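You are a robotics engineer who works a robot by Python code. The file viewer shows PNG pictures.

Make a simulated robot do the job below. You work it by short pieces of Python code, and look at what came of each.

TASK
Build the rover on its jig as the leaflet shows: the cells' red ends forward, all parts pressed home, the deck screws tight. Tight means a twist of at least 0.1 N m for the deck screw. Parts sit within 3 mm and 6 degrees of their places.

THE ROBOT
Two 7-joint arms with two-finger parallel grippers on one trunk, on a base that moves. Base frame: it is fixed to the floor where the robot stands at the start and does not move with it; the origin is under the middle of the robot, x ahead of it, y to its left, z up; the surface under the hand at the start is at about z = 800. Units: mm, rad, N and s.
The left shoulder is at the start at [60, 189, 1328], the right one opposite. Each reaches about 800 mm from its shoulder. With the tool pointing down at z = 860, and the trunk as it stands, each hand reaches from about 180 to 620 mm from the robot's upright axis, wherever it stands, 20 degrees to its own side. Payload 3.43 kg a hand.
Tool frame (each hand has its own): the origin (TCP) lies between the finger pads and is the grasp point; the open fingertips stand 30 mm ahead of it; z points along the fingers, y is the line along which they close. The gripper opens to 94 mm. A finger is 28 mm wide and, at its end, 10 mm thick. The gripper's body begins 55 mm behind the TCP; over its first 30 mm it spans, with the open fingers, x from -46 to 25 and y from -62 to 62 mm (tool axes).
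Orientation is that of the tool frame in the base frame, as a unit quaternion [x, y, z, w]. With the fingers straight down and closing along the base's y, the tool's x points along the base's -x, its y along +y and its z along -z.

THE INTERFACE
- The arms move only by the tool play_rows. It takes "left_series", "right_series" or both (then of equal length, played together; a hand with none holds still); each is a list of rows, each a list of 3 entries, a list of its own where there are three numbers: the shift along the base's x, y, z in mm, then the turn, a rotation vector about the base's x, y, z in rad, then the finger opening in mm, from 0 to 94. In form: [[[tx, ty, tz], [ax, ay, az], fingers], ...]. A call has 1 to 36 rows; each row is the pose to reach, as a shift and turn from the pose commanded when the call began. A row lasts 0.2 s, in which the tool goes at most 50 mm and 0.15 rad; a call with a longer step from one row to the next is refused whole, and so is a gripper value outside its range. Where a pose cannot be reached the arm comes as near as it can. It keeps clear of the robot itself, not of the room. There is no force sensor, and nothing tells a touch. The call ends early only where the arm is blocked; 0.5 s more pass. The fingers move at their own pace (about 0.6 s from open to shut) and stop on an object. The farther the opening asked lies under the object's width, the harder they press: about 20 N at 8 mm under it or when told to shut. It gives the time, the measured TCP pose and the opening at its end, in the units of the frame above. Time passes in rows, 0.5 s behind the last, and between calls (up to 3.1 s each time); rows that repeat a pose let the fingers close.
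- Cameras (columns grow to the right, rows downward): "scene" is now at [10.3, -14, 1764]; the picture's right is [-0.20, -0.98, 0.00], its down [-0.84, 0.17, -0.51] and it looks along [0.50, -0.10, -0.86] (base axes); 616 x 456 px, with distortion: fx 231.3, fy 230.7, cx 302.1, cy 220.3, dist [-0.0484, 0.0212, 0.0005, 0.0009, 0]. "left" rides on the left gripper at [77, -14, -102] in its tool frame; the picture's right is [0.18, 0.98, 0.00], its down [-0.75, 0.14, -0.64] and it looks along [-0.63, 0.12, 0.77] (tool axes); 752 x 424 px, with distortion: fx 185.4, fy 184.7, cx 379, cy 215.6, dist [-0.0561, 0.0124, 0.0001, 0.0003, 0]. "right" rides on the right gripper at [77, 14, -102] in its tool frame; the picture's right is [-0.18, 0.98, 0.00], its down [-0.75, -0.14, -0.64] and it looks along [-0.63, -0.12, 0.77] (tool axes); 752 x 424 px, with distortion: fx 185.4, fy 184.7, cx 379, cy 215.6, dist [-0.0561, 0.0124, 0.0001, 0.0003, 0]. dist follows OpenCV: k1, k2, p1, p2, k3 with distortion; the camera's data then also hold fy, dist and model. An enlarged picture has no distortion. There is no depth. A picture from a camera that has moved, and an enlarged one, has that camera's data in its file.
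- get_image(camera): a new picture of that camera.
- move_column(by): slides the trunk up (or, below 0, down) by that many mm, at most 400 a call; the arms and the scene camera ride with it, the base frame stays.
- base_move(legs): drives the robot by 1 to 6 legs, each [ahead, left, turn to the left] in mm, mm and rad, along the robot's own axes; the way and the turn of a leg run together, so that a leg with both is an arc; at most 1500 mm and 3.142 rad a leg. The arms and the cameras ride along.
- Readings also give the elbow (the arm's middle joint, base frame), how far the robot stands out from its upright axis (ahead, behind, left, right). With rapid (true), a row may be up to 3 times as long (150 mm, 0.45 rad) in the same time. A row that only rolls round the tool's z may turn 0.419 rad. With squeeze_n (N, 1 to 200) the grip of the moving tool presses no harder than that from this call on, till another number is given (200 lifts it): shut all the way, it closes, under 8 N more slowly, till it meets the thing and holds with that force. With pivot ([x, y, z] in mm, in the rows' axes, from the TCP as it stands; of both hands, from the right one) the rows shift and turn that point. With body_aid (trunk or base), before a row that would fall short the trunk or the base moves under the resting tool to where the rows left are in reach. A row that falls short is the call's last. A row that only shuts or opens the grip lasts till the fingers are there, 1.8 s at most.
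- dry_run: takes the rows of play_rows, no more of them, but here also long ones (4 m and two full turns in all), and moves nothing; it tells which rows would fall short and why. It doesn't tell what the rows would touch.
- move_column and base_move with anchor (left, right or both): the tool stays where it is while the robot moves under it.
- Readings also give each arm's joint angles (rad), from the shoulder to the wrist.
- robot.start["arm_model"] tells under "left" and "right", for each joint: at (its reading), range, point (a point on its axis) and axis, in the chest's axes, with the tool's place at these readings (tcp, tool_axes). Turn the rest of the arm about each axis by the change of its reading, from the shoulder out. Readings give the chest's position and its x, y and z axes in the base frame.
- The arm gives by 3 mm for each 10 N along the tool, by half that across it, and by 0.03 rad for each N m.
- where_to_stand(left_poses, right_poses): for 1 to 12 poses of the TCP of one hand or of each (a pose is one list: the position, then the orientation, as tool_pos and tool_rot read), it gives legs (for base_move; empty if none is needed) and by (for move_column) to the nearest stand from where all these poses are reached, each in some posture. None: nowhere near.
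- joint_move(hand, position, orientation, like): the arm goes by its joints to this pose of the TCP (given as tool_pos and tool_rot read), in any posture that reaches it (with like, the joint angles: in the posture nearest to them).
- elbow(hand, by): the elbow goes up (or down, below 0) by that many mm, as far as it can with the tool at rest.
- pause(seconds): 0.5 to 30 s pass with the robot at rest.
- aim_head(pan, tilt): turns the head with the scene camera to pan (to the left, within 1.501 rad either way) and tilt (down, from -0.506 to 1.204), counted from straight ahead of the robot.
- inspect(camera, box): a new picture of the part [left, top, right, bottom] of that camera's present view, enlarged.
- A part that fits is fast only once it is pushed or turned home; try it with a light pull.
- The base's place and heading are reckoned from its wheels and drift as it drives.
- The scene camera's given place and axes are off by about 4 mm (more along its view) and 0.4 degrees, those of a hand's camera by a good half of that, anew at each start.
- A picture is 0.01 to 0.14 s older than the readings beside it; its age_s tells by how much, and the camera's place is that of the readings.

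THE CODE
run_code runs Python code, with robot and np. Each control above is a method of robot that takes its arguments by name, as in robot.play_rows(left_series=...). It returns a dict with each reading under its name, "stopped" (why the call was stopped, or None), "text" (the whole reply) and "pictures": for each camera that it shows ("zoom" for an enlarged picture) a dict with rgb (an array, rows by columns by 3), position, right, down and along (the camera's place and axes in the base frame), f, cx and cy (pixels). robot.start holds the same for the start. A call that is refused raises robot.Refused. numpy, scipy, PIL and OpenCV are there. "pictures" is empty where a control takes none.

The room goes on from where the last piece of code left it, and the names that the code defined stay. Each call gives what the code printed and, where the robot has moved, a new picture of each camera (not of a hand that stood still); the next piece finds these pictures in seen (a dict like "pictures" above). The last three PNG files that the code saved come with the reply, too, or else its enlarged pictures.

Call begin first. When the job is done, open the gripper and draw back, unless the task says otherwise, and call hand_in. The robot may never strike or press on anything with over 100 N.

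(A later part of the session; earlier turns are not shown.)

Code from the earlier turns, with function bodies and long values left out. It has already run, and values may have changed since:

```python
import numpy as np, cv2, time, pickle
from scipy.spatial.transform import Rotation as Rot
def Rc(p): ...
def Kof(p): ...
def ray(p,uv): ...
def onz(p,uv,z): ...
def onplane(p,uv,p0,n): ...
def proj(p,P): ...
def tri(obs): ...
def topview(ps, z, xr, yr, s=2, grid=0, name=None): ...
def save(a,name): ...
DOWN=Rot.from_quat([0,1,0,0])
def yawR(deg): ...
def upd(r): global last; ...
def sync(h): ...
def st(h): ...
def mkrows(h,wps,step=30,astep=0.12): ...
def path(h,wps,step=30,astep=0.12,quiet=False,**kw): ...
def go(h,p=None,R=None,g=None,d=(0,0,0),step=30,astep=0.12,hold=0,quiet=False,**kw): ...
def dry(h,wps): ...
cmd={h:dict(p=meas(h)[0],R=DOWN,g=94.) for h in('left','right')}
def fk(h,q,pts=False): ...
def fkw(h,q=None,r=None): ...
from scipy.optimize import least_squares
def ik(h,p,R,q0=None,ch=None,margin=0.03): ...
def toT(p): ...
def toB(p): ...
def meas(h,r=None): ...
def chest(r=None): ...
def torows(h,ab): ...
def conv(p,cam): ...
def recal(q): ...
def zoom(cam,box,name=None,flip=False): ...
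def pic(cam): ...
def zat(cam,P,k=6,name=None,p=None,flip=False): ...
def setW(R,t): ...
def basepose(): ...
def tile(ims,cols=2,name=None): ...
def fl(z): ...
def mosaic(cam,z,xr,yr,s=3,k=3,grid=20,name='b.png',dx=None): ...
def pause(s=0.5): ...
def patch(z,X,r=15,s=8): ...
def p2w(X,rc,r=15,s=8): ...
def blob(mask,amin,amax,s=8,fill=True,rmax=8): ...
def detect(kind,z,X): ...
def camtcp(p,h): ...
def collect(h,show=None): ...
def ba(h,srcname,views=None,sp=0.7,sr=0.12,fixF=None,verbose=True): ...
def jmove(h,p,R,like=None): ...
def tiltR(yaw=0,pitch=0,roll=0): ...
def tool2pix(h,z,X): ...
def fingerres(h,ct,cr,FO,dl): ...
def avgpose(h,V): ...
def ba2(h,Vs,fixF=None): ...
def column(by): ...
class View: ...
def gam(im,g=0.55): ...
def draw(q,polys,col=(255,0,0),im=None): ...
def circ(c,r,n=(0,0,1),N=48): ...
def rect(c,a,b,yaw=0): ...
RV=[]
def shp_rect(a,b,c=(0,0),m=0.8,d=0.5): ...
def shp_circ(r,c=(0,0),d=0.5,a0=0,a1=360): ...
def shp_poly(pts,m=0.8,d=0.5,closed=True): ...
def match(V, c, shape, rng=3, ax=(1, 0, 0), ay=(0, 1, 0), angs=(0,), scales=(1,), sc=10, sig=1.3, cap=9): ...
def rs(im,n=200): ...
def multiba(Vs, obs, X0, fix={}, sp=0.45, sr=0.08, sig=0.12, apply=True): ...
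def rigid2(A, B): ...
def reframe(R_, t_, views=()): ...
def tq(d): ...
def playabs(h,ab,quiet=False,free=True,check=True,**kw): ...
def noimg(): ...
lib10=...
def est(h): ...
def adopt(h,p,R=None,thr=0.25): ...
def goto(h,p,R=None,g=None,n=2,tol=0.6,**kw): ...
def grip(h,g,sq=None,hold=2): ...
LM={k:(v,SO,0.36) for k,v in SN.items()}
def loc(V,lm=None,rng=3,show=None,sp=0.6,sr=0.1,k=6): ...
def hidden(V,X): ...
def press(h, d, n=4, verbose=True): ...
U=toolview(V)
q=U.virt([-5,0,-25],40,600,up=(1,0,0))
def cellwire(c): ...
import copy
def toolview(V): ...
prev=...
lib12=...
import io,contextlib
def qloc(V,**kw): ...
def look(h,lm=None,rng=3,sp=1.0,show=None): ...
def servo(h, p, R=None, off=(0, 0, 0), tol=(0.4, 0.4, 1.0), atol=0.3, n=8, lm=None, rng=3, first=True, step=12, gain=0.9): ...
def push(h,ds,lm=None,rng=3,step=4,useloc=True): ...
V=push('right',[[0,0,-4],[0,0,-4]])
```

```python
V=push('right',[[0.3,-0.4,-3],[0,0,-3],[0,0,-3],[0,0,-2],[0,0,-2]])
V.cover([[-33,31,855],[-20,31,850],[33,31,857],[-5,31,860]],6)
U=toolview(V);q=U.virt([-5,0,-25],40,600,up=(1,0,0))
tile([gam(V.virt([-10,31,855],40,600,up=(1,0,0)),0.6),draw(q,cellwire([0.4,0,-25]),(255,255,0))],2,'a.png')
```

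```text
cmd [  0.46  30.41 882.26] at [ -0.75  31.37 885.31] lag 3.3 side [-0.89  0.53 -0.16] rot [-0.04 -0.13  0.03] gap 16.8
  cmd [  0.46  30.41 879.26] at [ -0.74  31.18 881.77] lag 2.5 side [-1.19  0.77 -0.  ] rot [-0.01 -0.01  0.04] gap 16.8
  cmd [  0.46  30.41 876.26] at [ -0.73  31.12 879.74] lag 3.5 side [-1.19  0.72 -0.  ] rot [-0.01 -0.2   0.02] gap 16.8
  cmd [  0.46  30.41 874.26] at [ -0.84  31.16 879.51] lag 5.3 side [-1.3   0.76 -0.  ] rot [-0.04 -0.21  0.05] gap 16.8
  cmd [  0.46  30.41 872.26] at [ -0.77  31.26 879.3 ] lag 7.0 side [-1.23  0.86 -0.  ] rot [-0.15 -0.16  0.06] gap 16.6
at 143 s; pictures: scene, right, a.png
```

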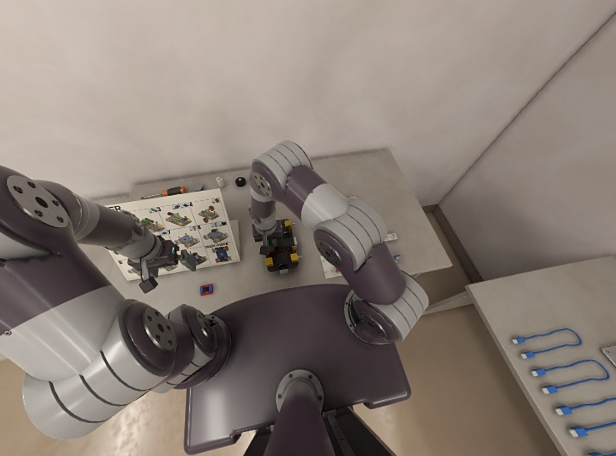

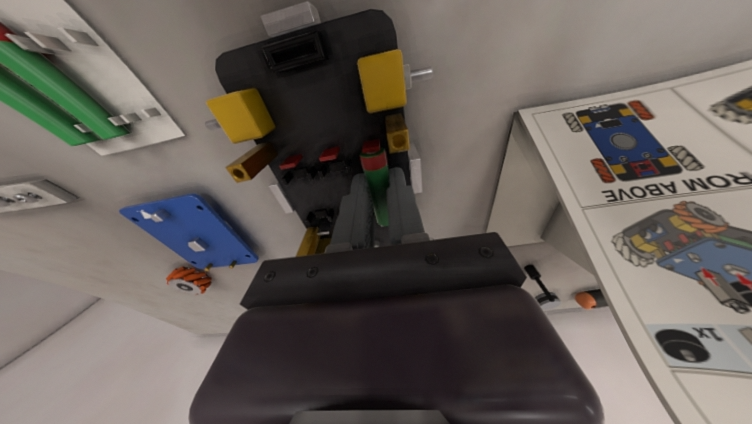

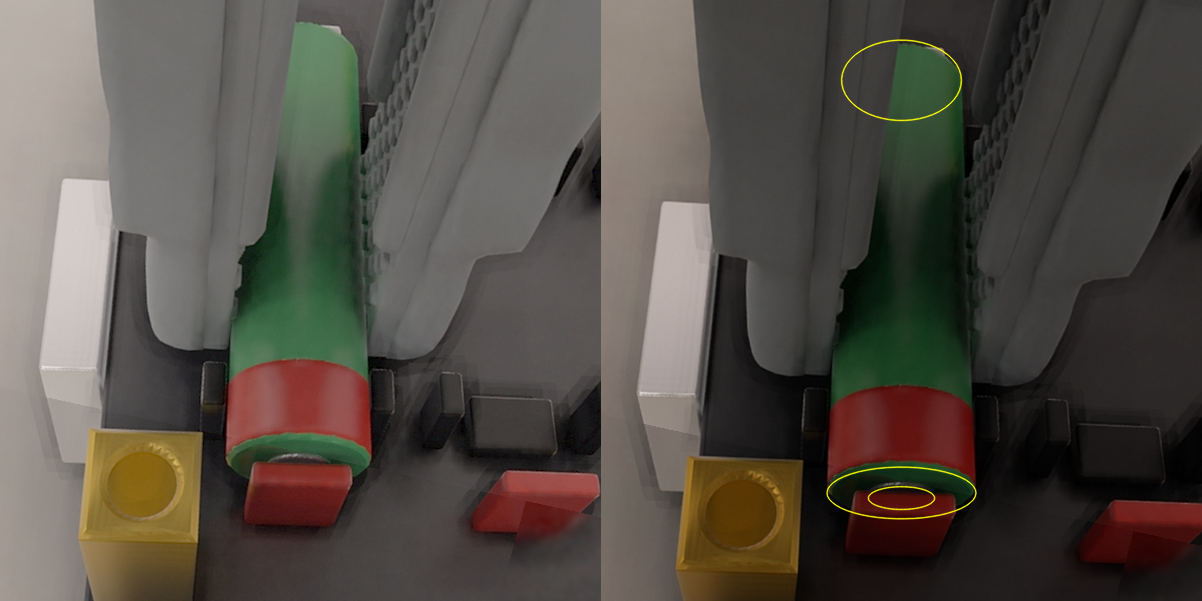

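```python
print(tri([(RV[3].full,proj(RV[3].full,[-21.5,(350-324.5)/7,853])),(RV[2].full,proj(RV[2].full,[-22.5,(350-383)/7,853]))]))
cr=shp_rect(8,12)
o=[{'c':match(RV[i],[-22,0,844.5],cr,2)[0]} for i in (0,2,3,4)]
print(tri([(RV[i].full,proj(RV[i].full,o_['c'])) for i,o_ in zip((0,2,3,4),o)]))
V=push('right',[[-0.8,0.6,7],[0,0,1.5],[0,0,1.2]])
V=push('right',[[0,0,-7]])
noimg()
```

```text
(array([-22.22,  -0.24, 844.16]), array([0.4, 0.4]))
(array([-22.08,  -0.42, 843.6 ]), array([0.86, 0.88, 0.29, 0.64]))
  cmd [ -0.34  31.01 879.26] at [ -0.82  31.28 879.48] lag -0.3 side [-0.45  0.25 -0.07] rot [-0.1  -0.1   0.04] gap 16.7
  cmd [ -0.34  31.01 880.76] at [ -1.29  31.89 880.82] lag -0.1 side [-0.95  0.88 -0.  ] rot [-0.1  -0.14  0.28] gap 16.7
  cmd [ -0.34  31.01 881.96] at [ -1.66  32.69 882.13] lag -0.2 side [-1.32  1.69 -0.  ] rot [-0.19 -0.01  0.54] gap 16.7
  cmd [ -0.34  31.01 874.96] at [ -0.73  31.42 879.42] lag 4.5 side [-0.39  0.41 -0.  ] rot [-0.09 -0.06  0.  ] gap 16.7
at 147 s; pictures: scene, n.png
```

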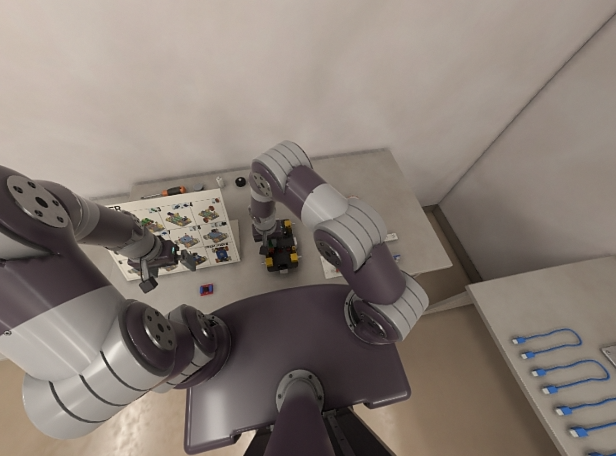

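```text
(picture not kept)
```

```python
def relfeat(V):
    out={}
    for k,(X,shape,thr) in LM.items():
        if hidden(V,X) or not V.sees(circ(X,6),2): continue
        V.cover([X],6,90); P=match(V,X,shape,4)[0]; v=V.R.inv().apply(P-V.o); out[k]=v[:2]/v[2]*100
    return out
A=View('right'); print(A.p,relfeat(A))
go('right',d=[0,0,4.5],quiet=True,check=False,free=False); A=View('right'); print(A.p,relfeat(A))
go('right',d=[0,0,2.5],quiet=True,check=False,free=False); A=View('right'); print(A.p,relfeat(A))
go('right',d=[0,0,-7],quiet=True,check=False,free=False,step=3); A=View('right'); print(A.p,relfeat(A))
noimg()
```

```text
[ -0.55  32.15 879.46] {'sNL': array([-34.12,   4.12]), 'sNR': array([-33.83, -93.26])}
[ -1.05  32.06 880.2 ] {'sNL': array([-34.1 ,   4.16]), 'sNR': array([-33.75, -93.04])}
[ -0.37  31.62 881.93] {'sNL': array([-34.45,   3.05]), 'sNR': array([-32.98, -91.54])}
[ -0.47  31.48 879.85] {'sNL': array([-34.22,   4.27]), 'sNR': array([-33.96, -93.3 ])}
at 151 s; pictures: scene, n.png
```

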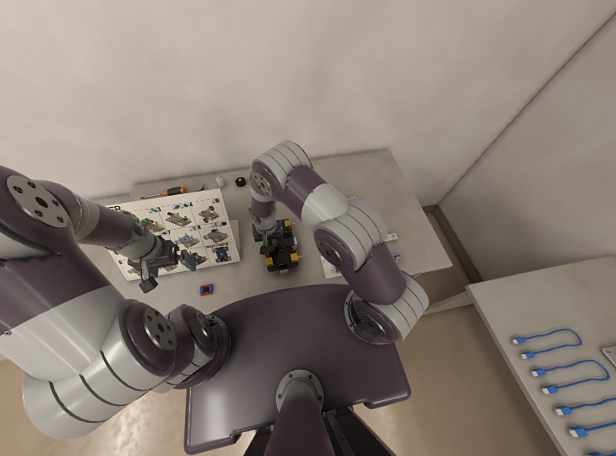

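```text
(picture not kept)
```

```python
go('right',d=[0,0,4],quiet=True,check=False,free=False)
grip('right',25)
go('right',d=[0,0,30],step=8,free=False)
V=look('right',sp=1.0); print(V.msg); adopt('right',V.p)
V.area(853,(-40,40),(15,45),6); a=gam(V.plane([0,15,853],[0,-1,0],[1,0,0],40,42,7,5),0.6)
go('right',d=[0,0,30],quiet=True)
CELL=shp_rect(64.4,18)
def fetchcell(y):
    path('right',[dict(p=[-110.4,y,938],R=DOWN,g=26),dict(p=[-110.4,y,866],step=20)],quiet=True)
    lm={'c':(np.array([-142.6,y,812.6]),None,0)}
    for i in range(3):
        V=View('right').cover([[-142,y,813],[-110,y,813]],6)
        P,a_,s_,sco,im=match(V,[-110.4,y,812.6],np.vstack([shp_poly([(-30,9),(20,9)],closed=False),shp_poly([(-30,-9),(20,-9)],closed=False)]),3)
        P2,a_,s_,sco2,im=match(V,[-143.2,P[1],812.6],shp_circ(3.8),4,ax=(0,0,1),ay=(0,1,0))
        Pn=onz(V.full,proj(V.full,P2),812.6)
        tgt=np.array([Pn[0]+32.8,P[1],V.p[2]]); e=tgt-V.p; print('cell y',P[1],'nub',Pn,'score',round(sco,2),round(sco2,2),'hand',V.p,'e',e)
        adopt('right',V.p)
        if np.abs(e).max()<0.8: break
        go('right',d=e,quiet=True,check=False)
    return V,e,im
V,e,im=fetchcell(-200.6)
tile([a,V.plane([-110.4,-200.6,812.6],[0,-1,0],[1,0,0],30,42,7,5),im],3,'a.png')
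```

```text
right gap 24.9
right meas [  0.7   31.97 908.9 ] err [ 1.04  0.96 -0.06] roterr(deg) [ 0.02 -0.06 -0.3 ] gap 24.9 stopped None t 154.1
loc {'sNL': 0.43, 'sNR': 0.48, 'sFR': 0.46} E [-0.69 -0.32  0.34 -0.01  0.01 -0.03] res [0.05 0.06 0.07] tcp [ -0.12  31.92 910.01] rot [-0.02  0.3   0.12]
cell y -200.1 nub [-144.15 -200.06  812.6 ] score 0.14 0.34 hand [-109.58 -203.66  866.94] e [-1.77  3.56  0.  ]
cell y -199.57047550082206 nub [-143.25 -199.62  812.6 ] score 0.48 0.38 hand [-111.3  -199.36  866.53] e [ 0.85 -0.21  0.  ]
cell y -198.58733196556568 nub [-142.92 -198.52  812.6 ] score 0.5 0.38 hand [-110.25 -197.12  867.72] e [ 0.13 -1.47  0.  ]
at 161 s; pictures: scene, right, a.png
```

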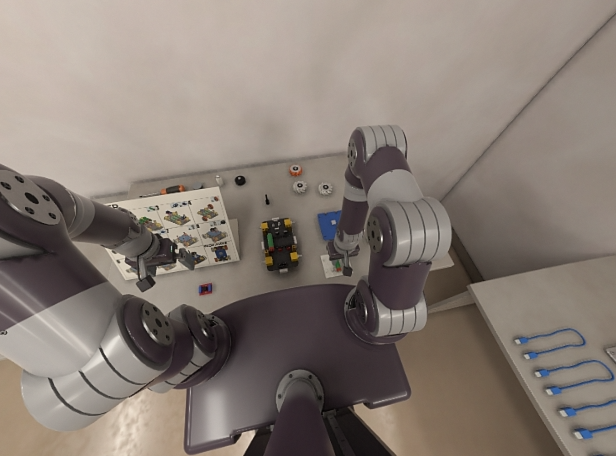

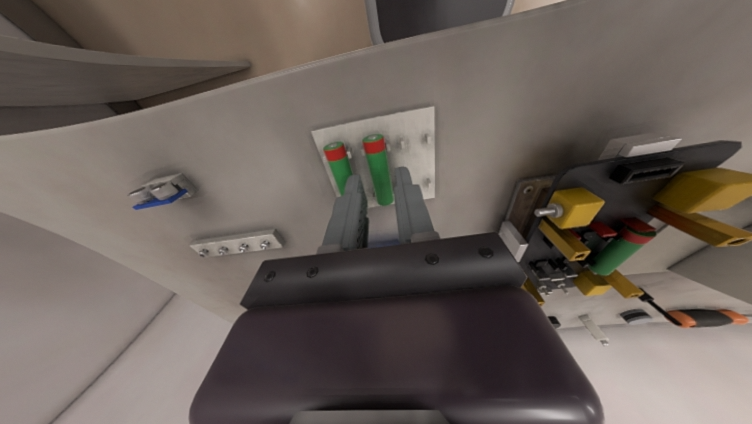

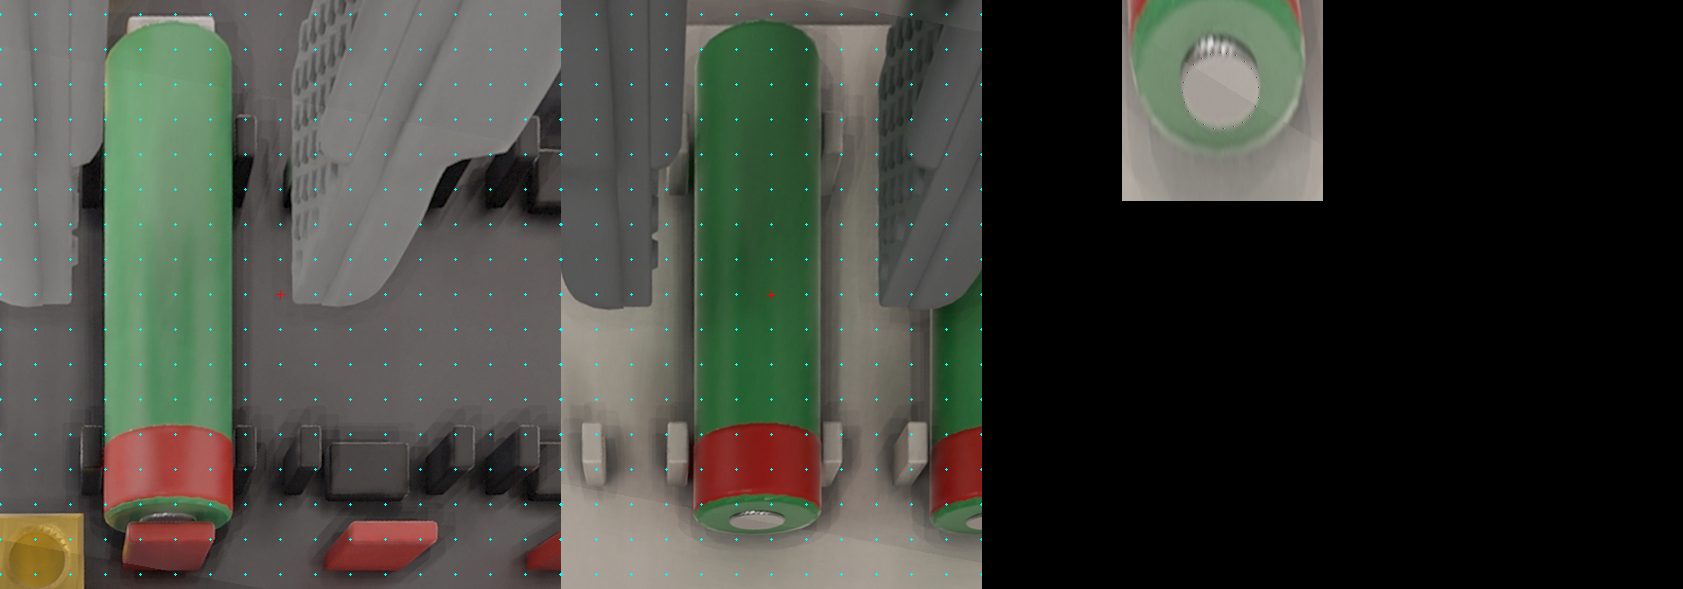

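```python
def takecell():
    go('right',p=[cmd['right']['p'][0],cmd['right']['p'][1],838.8],step=10,free=False)
    g=grip('right',0); assert 15.5<g<18.5
    go('right',d=[0,0,25],step=8,quiet=True)
    V=View('right'); V.cover([V.p+[x,0,-25] for x in (-33,-10,10,33)],6); U=toolview(V)
    P2,a_,s_,sco2,im=match(U,[-32.8,0,-25.8],shp_circ(3.8),4,ax=(0,0,1),ay=(0,1,0))
    Pn=onz(U.full,proj(U.full,P2),-25.8); off=Pn+[32.5,0,0]; print('cell in hand',off,sco2)
    q=U.virt([-5,0,-25],40,500,up=(1,0,0))
    return off,draw(q,cellwire(off),(255,255,0))
def abovecell(y,off):
    path('right',[dict(d=[0,0,75]),dict(p=[0,y,938],R=DOWN),dict(p=[0,y,900],step=12)],quiet=True)
    V=look('right',rng=5); adopt('right',V.p)
    V=servo('right',[-off[0],y,895],DOWN,tol=(0.45,0.45,1.5))
    V=push('right',[[0,0,-4],[0,0,-4]])
    V.cover([[-33,y,855],[-20,y,850],[33,y,857],[0,y,857]],6)
    return gam(V.virt([-10,y,855],40,500,up=(1,0,0)),0.6)
off,a=takecell(); b=abovecell(0,off); tile([a,b],2,'a.png')
```

```text
right meas [-110.38 -200.85  835.3 ] err [-0.26 -2.26 -3.5 ] roterr(deg) [ 0.13  0.1  -0.24] gap 25.8 stopped None t 162.4
right gap 16.7
cell in hand [  0.27  -0.04 -25.8 ] 0.3812946677207947
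servo 3 err [ 0.39  0.07 -0.42] rot [-0.09 -0.03  0.01] tcp [  0.12   0.07 894.58] loc {'sNL': 0.41, 'sNR': 0.45, 'sFL': 0.44} gap 16.7
  cmd [  0.12   0.07 890.58] at [  0.01  -0.01 891.49] lag 0.9 side [-0.11 -0.07 -0.  ] rot [ 0.09 -0.    0.03] gap 16.7
  cmd [  0.12   0.07 886.58] at [  0.55   0.96 887.4 ] lag 0.8 side [ 0.42  0.9  -0.  ] rot [ 0.01 -0.17 -0.02] gap 16.7
at 175 s; pictures: scene, right, a.png
```

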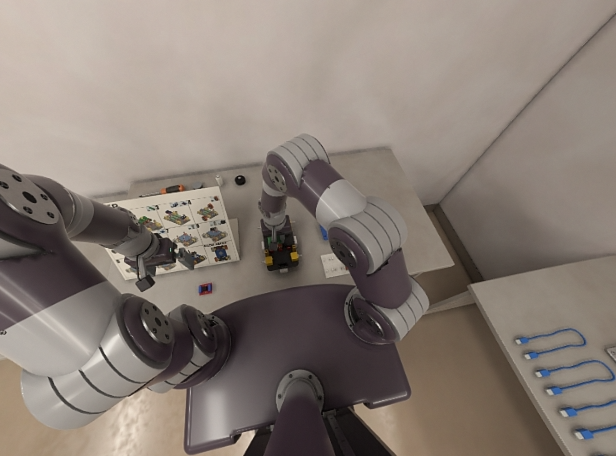

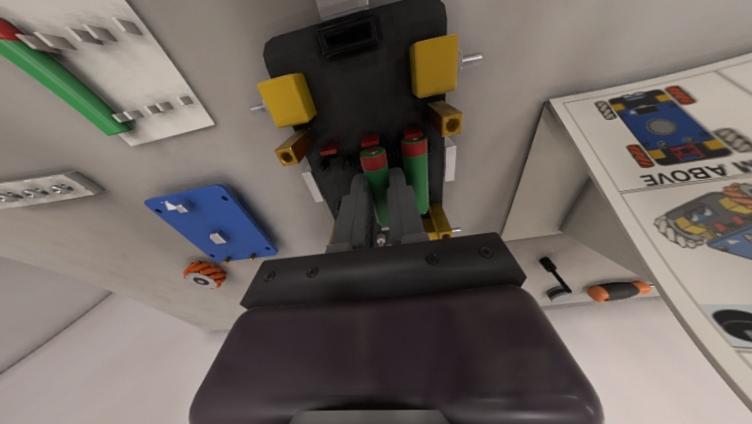

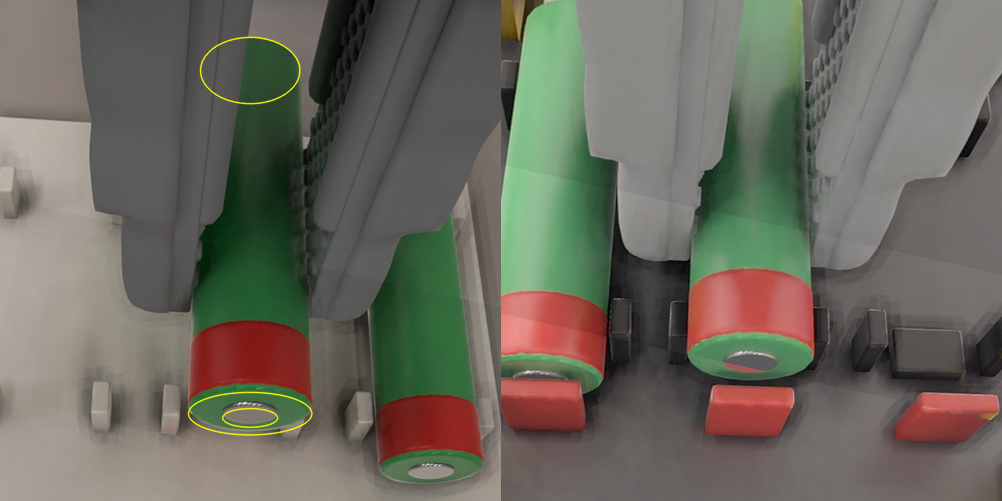

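```python
V=push('right',[[-0.3,-0.6,-3],[0,0,-3],[0,0,-3],[0,0,-3],[0,0,-3]])
V.cover([[-33,0,855],[-20,0,850],[33,0,857],[0,0,857]],6)
save(gam(V.virt([-10,10,855],40,500,up=(1,0,0)),0.6),'a.png')
```

```text
cmd [ -0.18  -0.53 883.58] at [ -0.42   0.27 885.53] lag 2.0 side [-0.44  0.41 -0.04] rot [ 0.13 -0.08  0.03] gap 16.7
  cmd [ -0.18  -0.53 880.58] at [ -0.55   0.13 884.18] lag 3.6 side [-0.38  0.66 -0.  ] rot [ 0.21 -0.27  0.02] gap 16.7
  cmd [ -0.18  -0.53 877.58] at [ -0.43   0.05 880.25] lag 2.7 side [-0.25  0.58 -0.  ] rot [ 0.04 -0.16 -0.04] gap 16.7
  cmd [ -0.18  -0.53 874.58] at [ -0.47  -0.05 879.  ] lag 4.4 side [-0.29  0.48 -0.  ] rot [ 0.12 -0.22 -0.05] gap 16.7
  cmd [ -0.18  -0.53 871.58] at [ -0.47   0.02 878.86] lag 7.3 side [-0.3   0.56 -0.  ] rot [ 0.04 -0.26 -0.08] gap 16.7
at 180 s; pictures: scene, right, a.png
```

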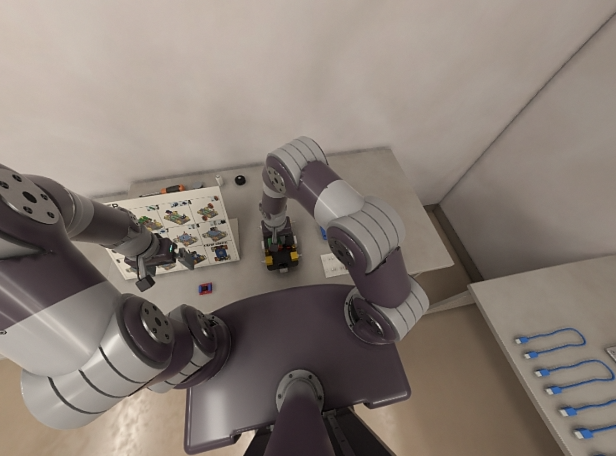

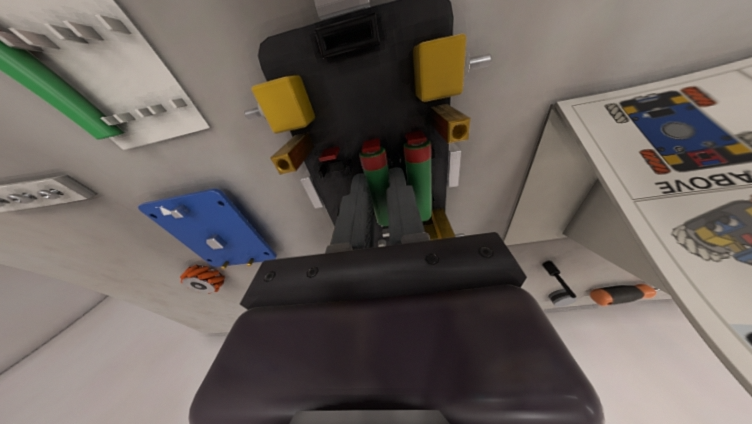

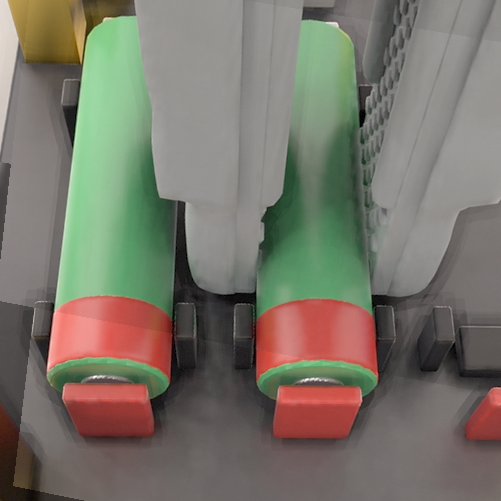

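```python
def letcell():
    go('right',d=[0,0.3,6.5],quiet=True,check=False,free=False)
    grip('right',22.5)
    go('right',d=[0,0,30],step=6,free=False,quiet=True)
    V=look('right',sp=1.0); print(V.msg); adopt('right',V.p)
    go('right',d=[0,0,30],quiet=True)
letcell()
V,e,im=fetchcell(-234.2)
off,a=takecell(); b=abovecell(-31,off); tile([a,b],2,'a.png')
```

```text
right gap 22.8
loc {'sNL': 0.4, 'sNR': 0.46, 'sFL': 0.41} E [-0.11 -0.74 -0.15 -0.05  0.07  0.08] res [0.06 0.09 0.12] tcp [  0.08  -0.73 907.3 ] rot [-0.09 -0.14 -0.  ]
cell y -233.74189569950101 nub [-144.28 -233.64  812.6 ] score 0.4 0.35 hand [-110.19 -232.87  866.64] e [-1.28 -0.88  0.  ]
cell y -233.70649828985333 nub [-144.39 -233.98  812.6 ] score 0.4 0.08 hand [-112.12 -233.91  867.06] e [0.53 0.21 0.  ]
right meas [-110.04 -234.5   838.9 ] err [ 2.08 -0.59  0.1 ] roterr(deg) [ 0.09 -0.24 -0.24] gap 26.0 stopped None t 190.4
right gap 16.8
cell in hand [ -0.72   0.19 -25.8 ] 0.3749862611293793
servo 1 err [0.27 0.24 0.38] rot [ 0.25 -0.13 -0.02] tcp [  0.99 -30.76 895.38] loc {'sNL': 0.47, 'sNR': 0.45, 'sFL': 0.45} gap 16.8
  cmd [  0.99 -30.76 891.38] at [  0.82 -30.75 894.09] lag 2.7 side [-0.16  0.01 -0.  ] rot [ 0.11 -0.27  0.03] gap 16.8
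  cmd [  0.99 -30.76 887.38] at [  0.41 -30.98 890.08] lag 2.7 side [-0.57 -0.21 -0.  ] rot [-0.05 -0.31 -0.03] gap 17.1
at 201 s; pictures: scene, right, a.png
```

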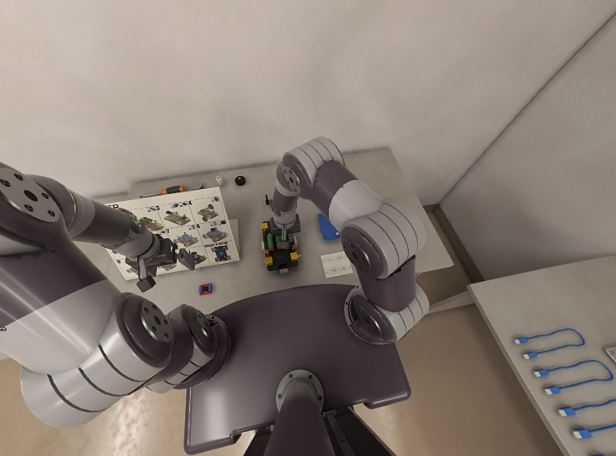

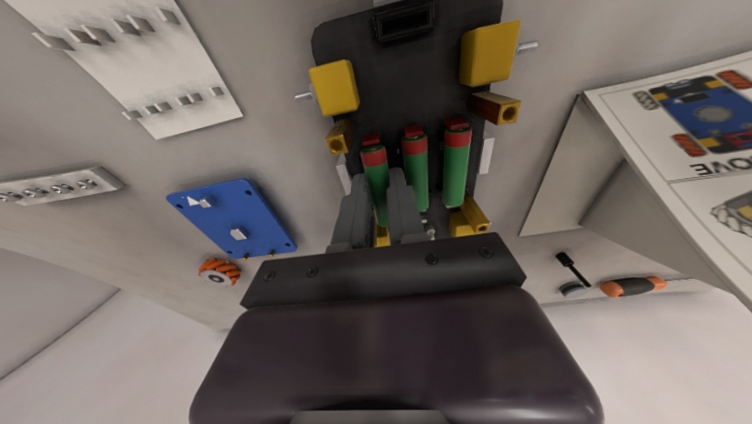

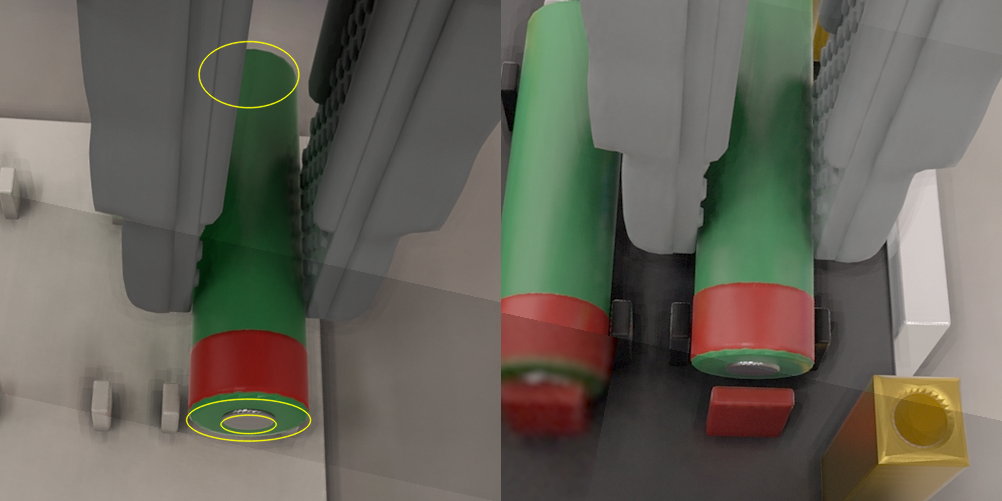

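```python
V=look('right'); V.cover([[-33,-31,860],[0,-31,865],[33,-31,866],[20,-31,870]],6)
q=V.virt([0,-31,862],42,800,up=(1,0,0))
def cw(c,pitch):
    R=Rot.from_euler('y',-pitch,degrees=True); return [R.apply(w)+c for w in cellwire([0,0,0])]
im=draw(q,cw(np.array([0.9,-31,863.]),6),(255,255,0),gam(q,0.6))
im=draw(q,[rect([35,-31,857],3,12)],(255,0,0),im)
s=zat('scene',[0,-31,860],6)
tile([im,cv2.resize(s['rgb'],None,fx=1.3,fy=1.3)],2,'a.png'); print(V.p)
```

```text
[  0.46 -30.91 890.07]
at 202 s; pictures: scene, a.png
```

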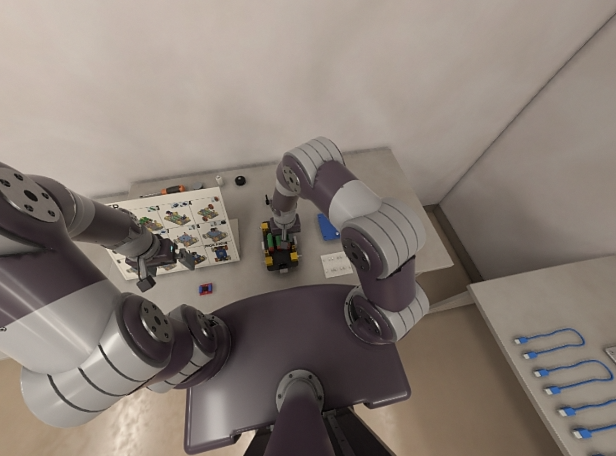

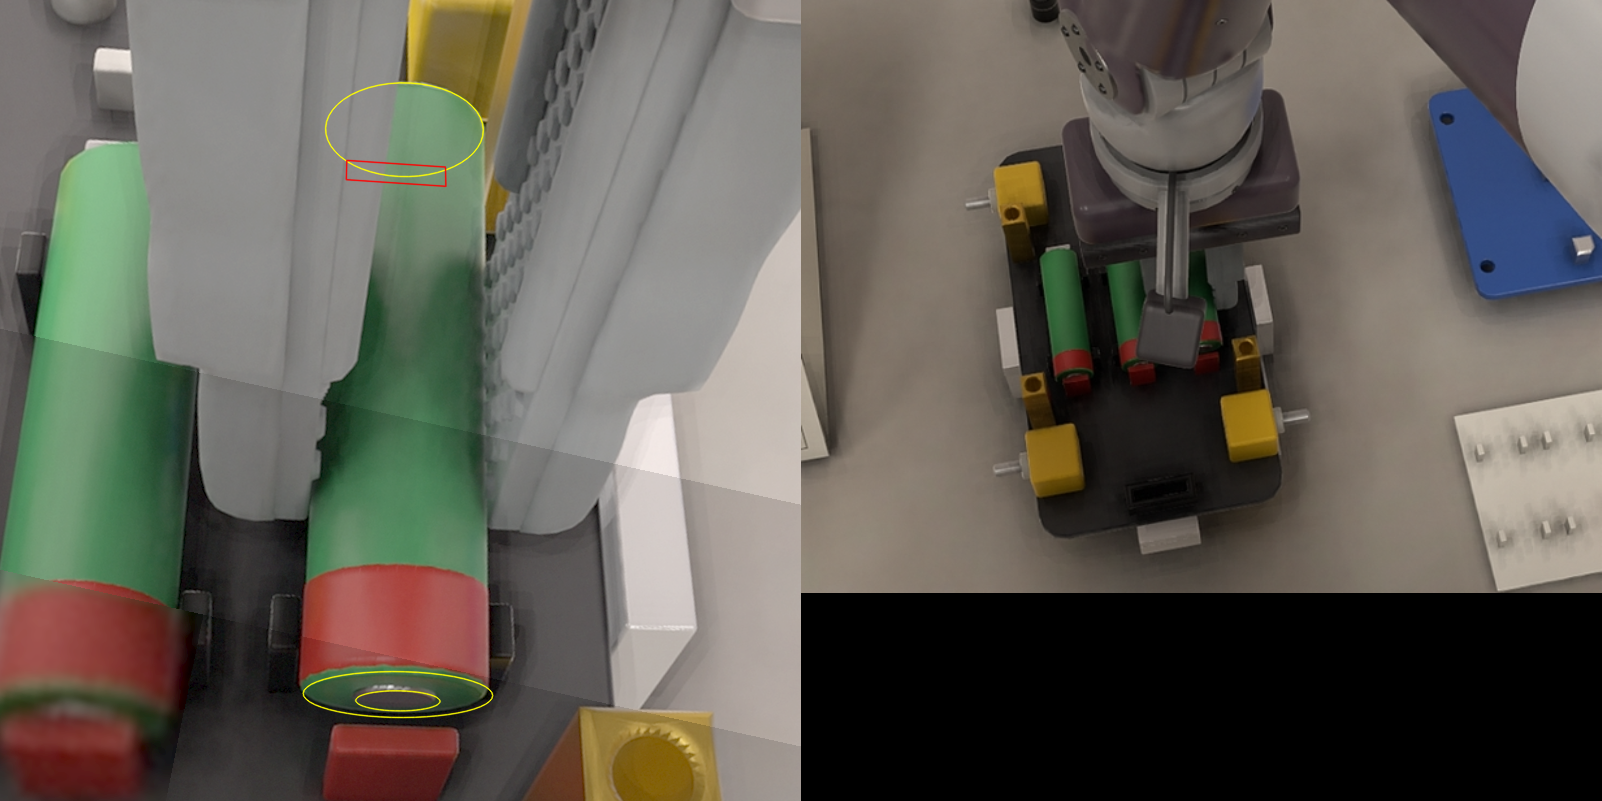

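```python
adopt('right',V.p+[0,0,-2.7]); 
go('right',d=[0,0,11],step=4,free=False)
V=look('right'); adopt('right',V.p,V.R); V.cover([V.p+[x,0,-27] for x in (-33,-10,10,33)],6); U=toolview(V)
def fitwire(U,fn,x0,sig,iters=3,w=8,sel=None,verbose=True):
    # fn(x) -> list of (N,3) polylines whose inner points are matched to picture edges
    x=np.array(x0,float); x0=x.copy(); sig=np.array(sig,float)
    for it in range(iters):
        M=[]; polys=fn(x)
        for pi,P in enumerate(polys):
            for j in range(1,len(P)-1):
                q=U.best(P[j],w+4)
                if q is None or q['f']<500: continue
                if 'g' not in q: q['g']=cv2.GaussianBlur(255*(q['rgb'].astype(np.float32)/255)**0.7,(0,0),0.9)
                a,b,c=proj(q,P[j-1:j+2]); t=(c-a)/np.linalg.norm(c-a); n=np.array([t[1],-t[0]]); s=np.arange(-w,w+.01,0.5)
                pts=(b+s[:,None,None]*n+np.array([-1.5,0,1.5])[None,:,None]*t).astype(np.float32)
                v=cv2.remap(q['g'],pts[...,0],pts[...,1],cv2.INTER_LINEAR).mean(1); g=np.linalg.norm(v[2:]-v[:-2],axis=1); gw=g*np.exp(-0.5*(s[1:-1]/w)**2)
                k=np.argmax(gw)
                if g[k]<3 or k==0 or k==len(g)-1: continue
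                dk=0.5*(g[k-1]-g[k+1])/(g[k-1]-2*g[k]+g[k+1]-1e-9); dk=np.clip(dk,-1,1)
                M.append((pi,j,q,n,b+n*(s[k+1]+0.5*dk)))
        def f(x):
            P=fn(x); return np.r_[[(proj(q,P[pi][j])-m)@n for pi,j,q,n,m in M],(x-x0)/sig*2]
        r=least_squares(f,x,loss='cauchy',f_scale=1.0); x=r.x; w=max(3,w*0.6)
    if verbose: print('fit',x,'n',len(M),'med px',np.median(np.abs(r.fun[:len(M)])).round(2))
    return x
def arcx(x,r,a0,a1,n=24):
    t=np.radians(np.linspace(a0,a1,n)); return np.c_[np.full(n,x),r*np.sin(t),r*np.cos(t)]
def line(a,b,n=14): return np.array(a,float)+np.linspace(0,1,n)[:,None]*(np.array(b,float)-a)
def cellmodel(U):
    def fn(x):
        c=x[:3]; R=Rot.from_euler('y',-x[3],degrees=True); o=R.inv().apply(U.o-c); ph=np.arctan2(o[1],o[2]); al=np.arccos(9/np.hypot(o[1],o[2])); L=[]
        for sg,x1 in((1,-17),(-1,-17)):
            y,z=9*np.sin(ph+sg*al),9*np.cos(ph+sg*al); L.append(line([-30,y,z],[x1,y,z]))
        L+= [arcx(-31.4,8.9,110,250),arcx(x[4],9,-70,70),arcx(32.0,8.9,-65,-12),arcx(-32.5,3.8,90,270)]
        return [R.apply(P)+c for P in L]
    return fn
fn=cellmodel(U); x=fitwire(U,fn,[0.3,0,-27,6,-21],[2,1,3,5,2])
q=U.virt([-5,0,-25],40,600,up=(1,0,0)); save(draw(q,fn(x),(255,255,0),gam(q,0.7)),'a.png')
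```

```text
right meas [  0.91 -31.16 896.9 ] err [ 0.46 -0.25 -1.47] roterr(deg) [-0.03 -0.01 -0.21] gap 17.1 stopped None t 202.6
fit [ -0.96   0.18 -25.69   7.84 -18.77] n 89 med px 0.32
at 203 s; pictures: scene, right, a.png
```

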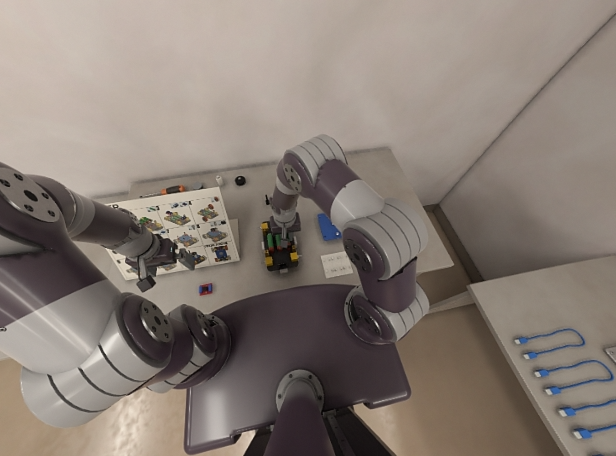

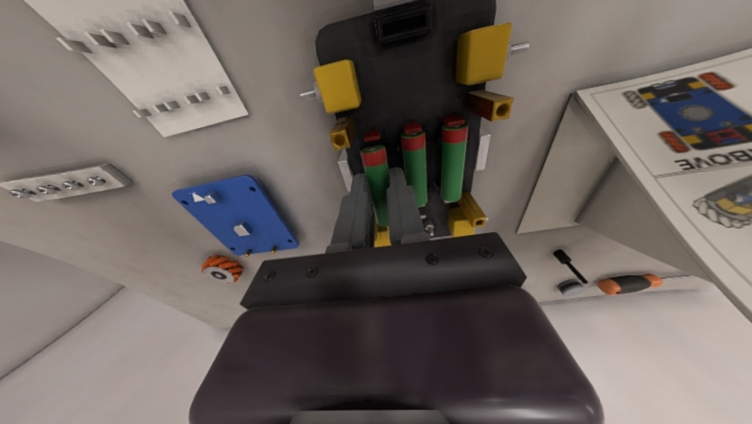

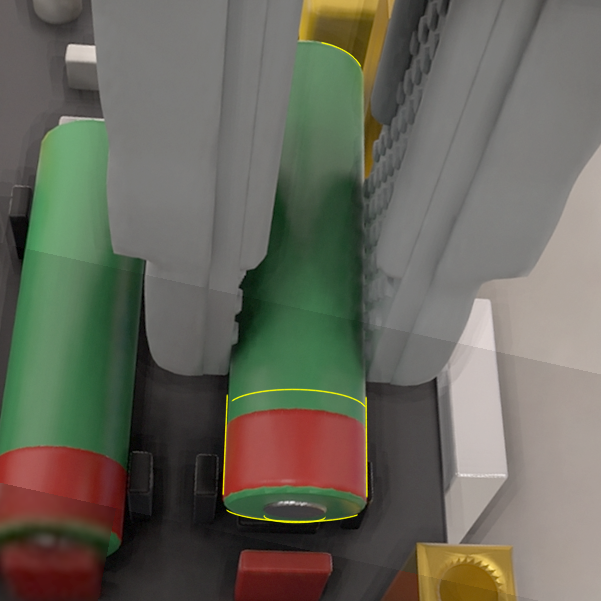

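```python
V.cover([[x_,0,853] for x_ in (-33,-20,33)]+[[x_,31,853] for x_ in (-33,-20,33)],6)
fn0=cellmodel(V); x0_=fitwire(V,fn0,[0,31,853,0,-22],[1,1,0.3,0.3,2],w=6)
x=fitwire(U,fn,[0,0,-27,6,x0_[4]],[2,1,3,5,0.1],w=8)
q0=V.virt([-5,31,853],40,600,up=(1,0,0))
tile([draw(q,fn(x),(255,255,0),gam(q,0.7)),draw(q0,fn0(x0_),(255,255,0),gam(q0,0.7))],2,'a.png')
```

```text
fit [  0.43  31.32 853.51  -1.41 -23.07] n 95 med px 0.48
fit [ -0.98   0.19 -25.63   7.75 -23.07] n 88 med px 0.3
at 203 s; pictures: a.png
```

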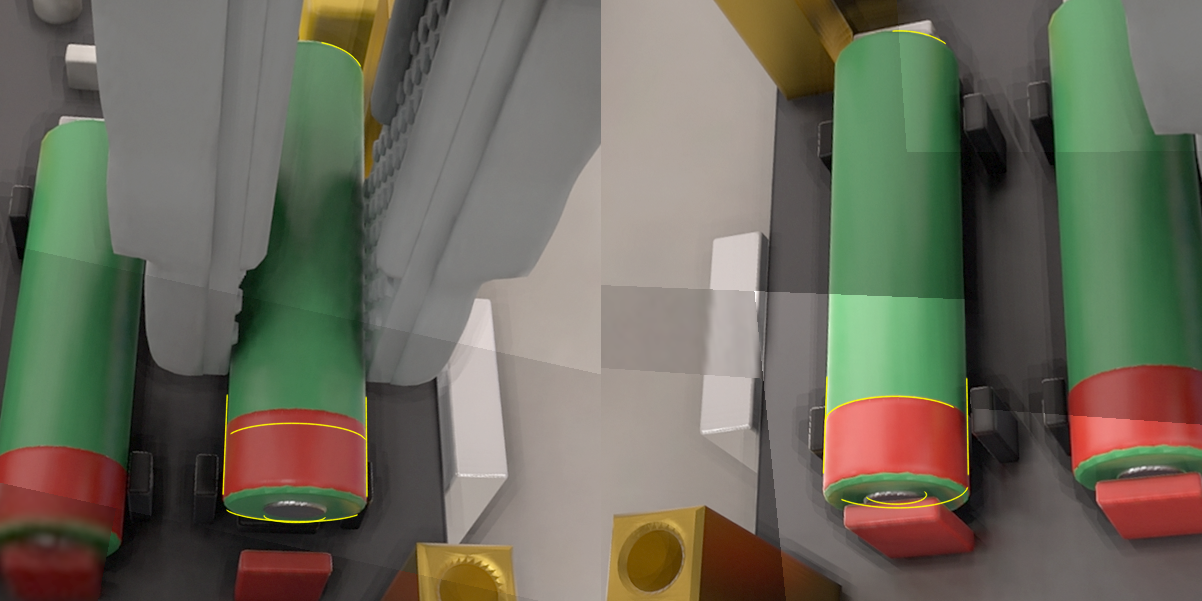

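```python
def cellmodel(U):
    def fn(x):
        c=x[:3]; R=Rot.from_euler('y',-x[3],degrees=True); o=R.inv().apply(U.o-c); ph=np.arctan2(o[1],o[2]); al=np.arccos(9/np.hypot(o[1],o[2])); L=[]
        for sg,x1 in((1,-19),(-1,-17)):
            y,z=8.95*np.sin(ph+sg*al),8.95*np.cos(ph+sg*al); L.append(line([-30,y,z],[x1,y,z]))
        L+= [arcx(-22.5,9,-70,70),arcx(31.8,8.9,-65,-12),arcx(-31.3,9,-70,70)]
        return [R.apply(P)+c for P in L]
    return fn
fn0=cellmodel(V); x0_=fitwire(V,fn0,[0,31,853,0],[1,1,1,1],w=6)
fn=cellmodel(U); x=fitwire(U,fn,[0.8,0,-27,6],[2,1,3,5],w=8)
tile([draw(q,fn(x),(255,255,0),gam(q,0.7)),draw(q0,fn0(x0_),(255,255,0),gam(q0,0.7))],2,'a.png')
```

```text
fit [ -0.71  30.82 855.13  -1.02] n 74 med px 0.37
fit [ -0.18   0.25 -25.58   6.2 ] n 83 med px 0.29
at 203 s; pictures: a.png
```

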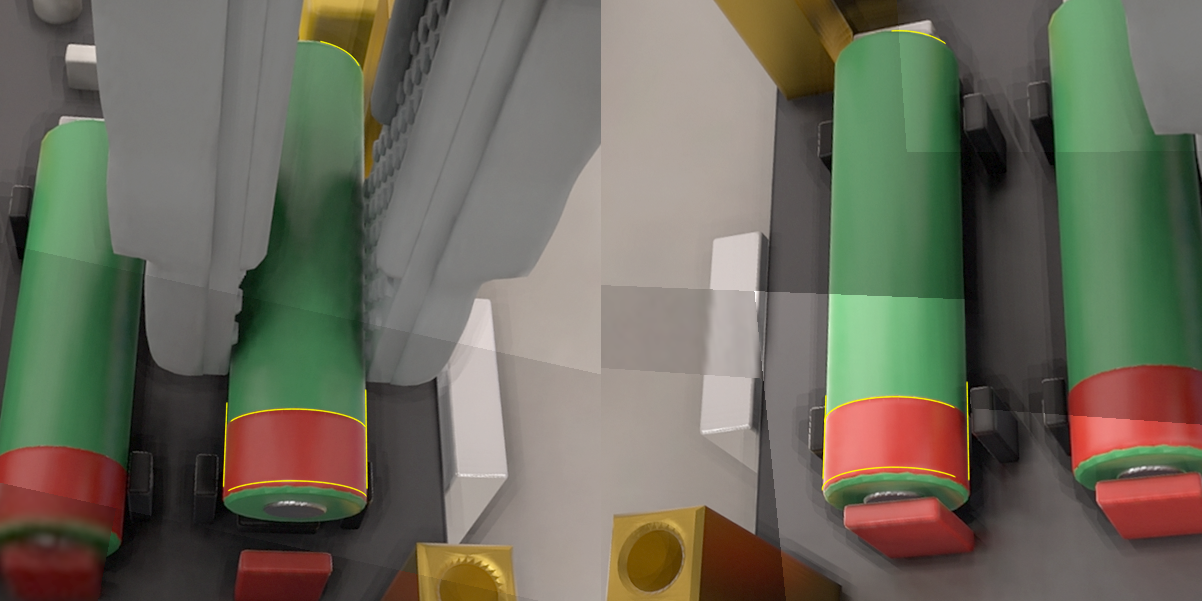

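```python
Rl=Rot.from_euler('y',7,degrees=True)*DOWN
V=servo('right',[-0.2,-31,869.5],Rl,off=(-0.5,0.2,27.3),tol=(0.4,0.5,1.5),atol=0.4)
V=push('right',[[0,0,-3],[0,0,-3],[0,0,-2]])
V.cover([[-33,-31,860],[0,-31,865],[33,-31,862],[20,-31,870]],6)
q=V.virt([0,-31,860],42,600,up=(1,0,0)); c=V.p+V.R.apply([-0.5,0.2,27.3]); print(c)
save(draw(q,cw(c,0),(255,255,0),gam(q,0.6)),'a.png')
```

```text
servo 3 err [ 0.09 -0.03 -0.08] rot [ 0.01 -0.02  0.02] tcp [  2.71 -31.23 896.58] loc {'sNL': 0.47, 'sNR': 0.43, 'sFL': 0.45} gap 17.1
  cmd [  2.71 -31.23 893.58] at [  2.48 -31.44 893.66] lag 0.1 side [-0.23 -0.21 -0.  ] rot [-0.    0.04 -0.08] gap 17.1
  cmd [  2.71 -31.23 890.58] at [  3.29 -30.88 890.65] lag 0.1 side [ 0.58  0.35 -0.  ] rot [-0.03 -0.07 -0.04] gap 17.1
  cmd [  2.71 -31.23 888.58] at [  2.67 -31.12 888.56] lag -0.0 side [-0.05  0.11 -0.  ] rot [ 0.01  0.07 -0.04] gap 17.1
[ -0.19 -30.91 861.41]
at 211 s; pictures: scene, right, a.png
```

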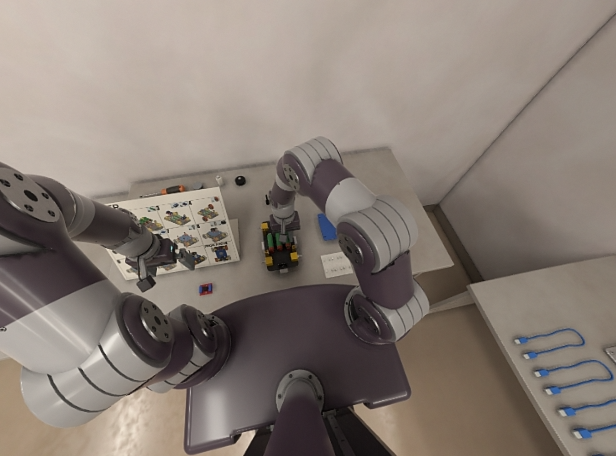

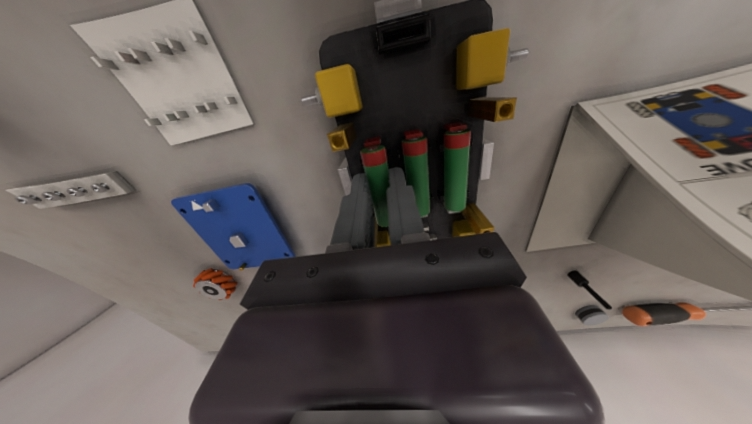

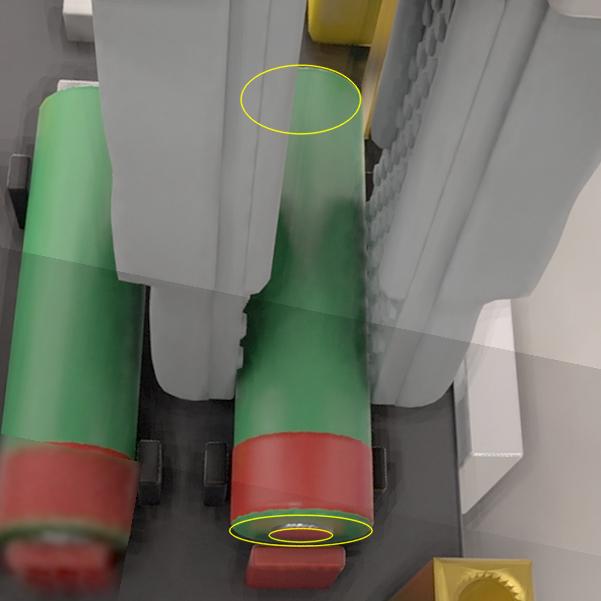

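```python
V=push('right',[[0,0,-3],[0,0,-3],[0,0,-3],[0,0,-3],[0,0,-2],[0,0,-2]])
V.cover([[-33,-31,855],[0,-31,860],[33,-31,862],[-33,0,855],[33,0,860]],6)
q=V.virt([0,-20,855],42,600,up=(1,0,0)); c=V.p+V.R.apply([-0.5,0.2,27.3]); print(c)
save(draw(q,cw(np.array([0,-31,853.3]),0),(255,255,0),gam(q,0.6)),'a.png')
```

```text
cmd [  2.71 -31.23 885.58] at [  2.57 -31.09 887.43] lag 1.9 side [-0.14  0.15 -0.  ] rot [ 0.06 -0.17 -0.12] gap 17.1
  cmd [  2.71 -31.23 882.58] at [  2.58 -31.01 884.85] lag 2.3 side [-0.14  0.22 -0.  ] rot [ 0.13 -0.03 -0.1 ] gap 17.1
  cmd [  2.71 -31.23 879.58] at [  2.68 -31.03 881.91] lag 2.3 side [-0.03  0.2  -0.  ] rot [ 0.11  0.01 -0.05] gap 17.1
  cmd [  2.71 -31.23 876.58] at [  2.65 -30.97 881.32] lag 4.7 side [-0.06  0.26 -0.  ] rot [-0.09  0.03 -0.1 ] gap 17.1
  cmd [  2.71 -31.23 874.58] at [  2.67 -31.02 881.3 ] lag 6.7 side [-0.05  0.21 -0.  ] rot [ 0.01  0.02 -0.1 ] gap 17.1
  cmd [  2.71 -31.23 872.58] at [  2.86 -30.99 880.22] lag 7.6 side [ 0.15  0.25 -0.  ] rot [ 0.01 -0.06 -0.1 ] gap 16.7
[  0.07 -30.77 853.06]
at 217 s; pictures: scene, right, a.png
```

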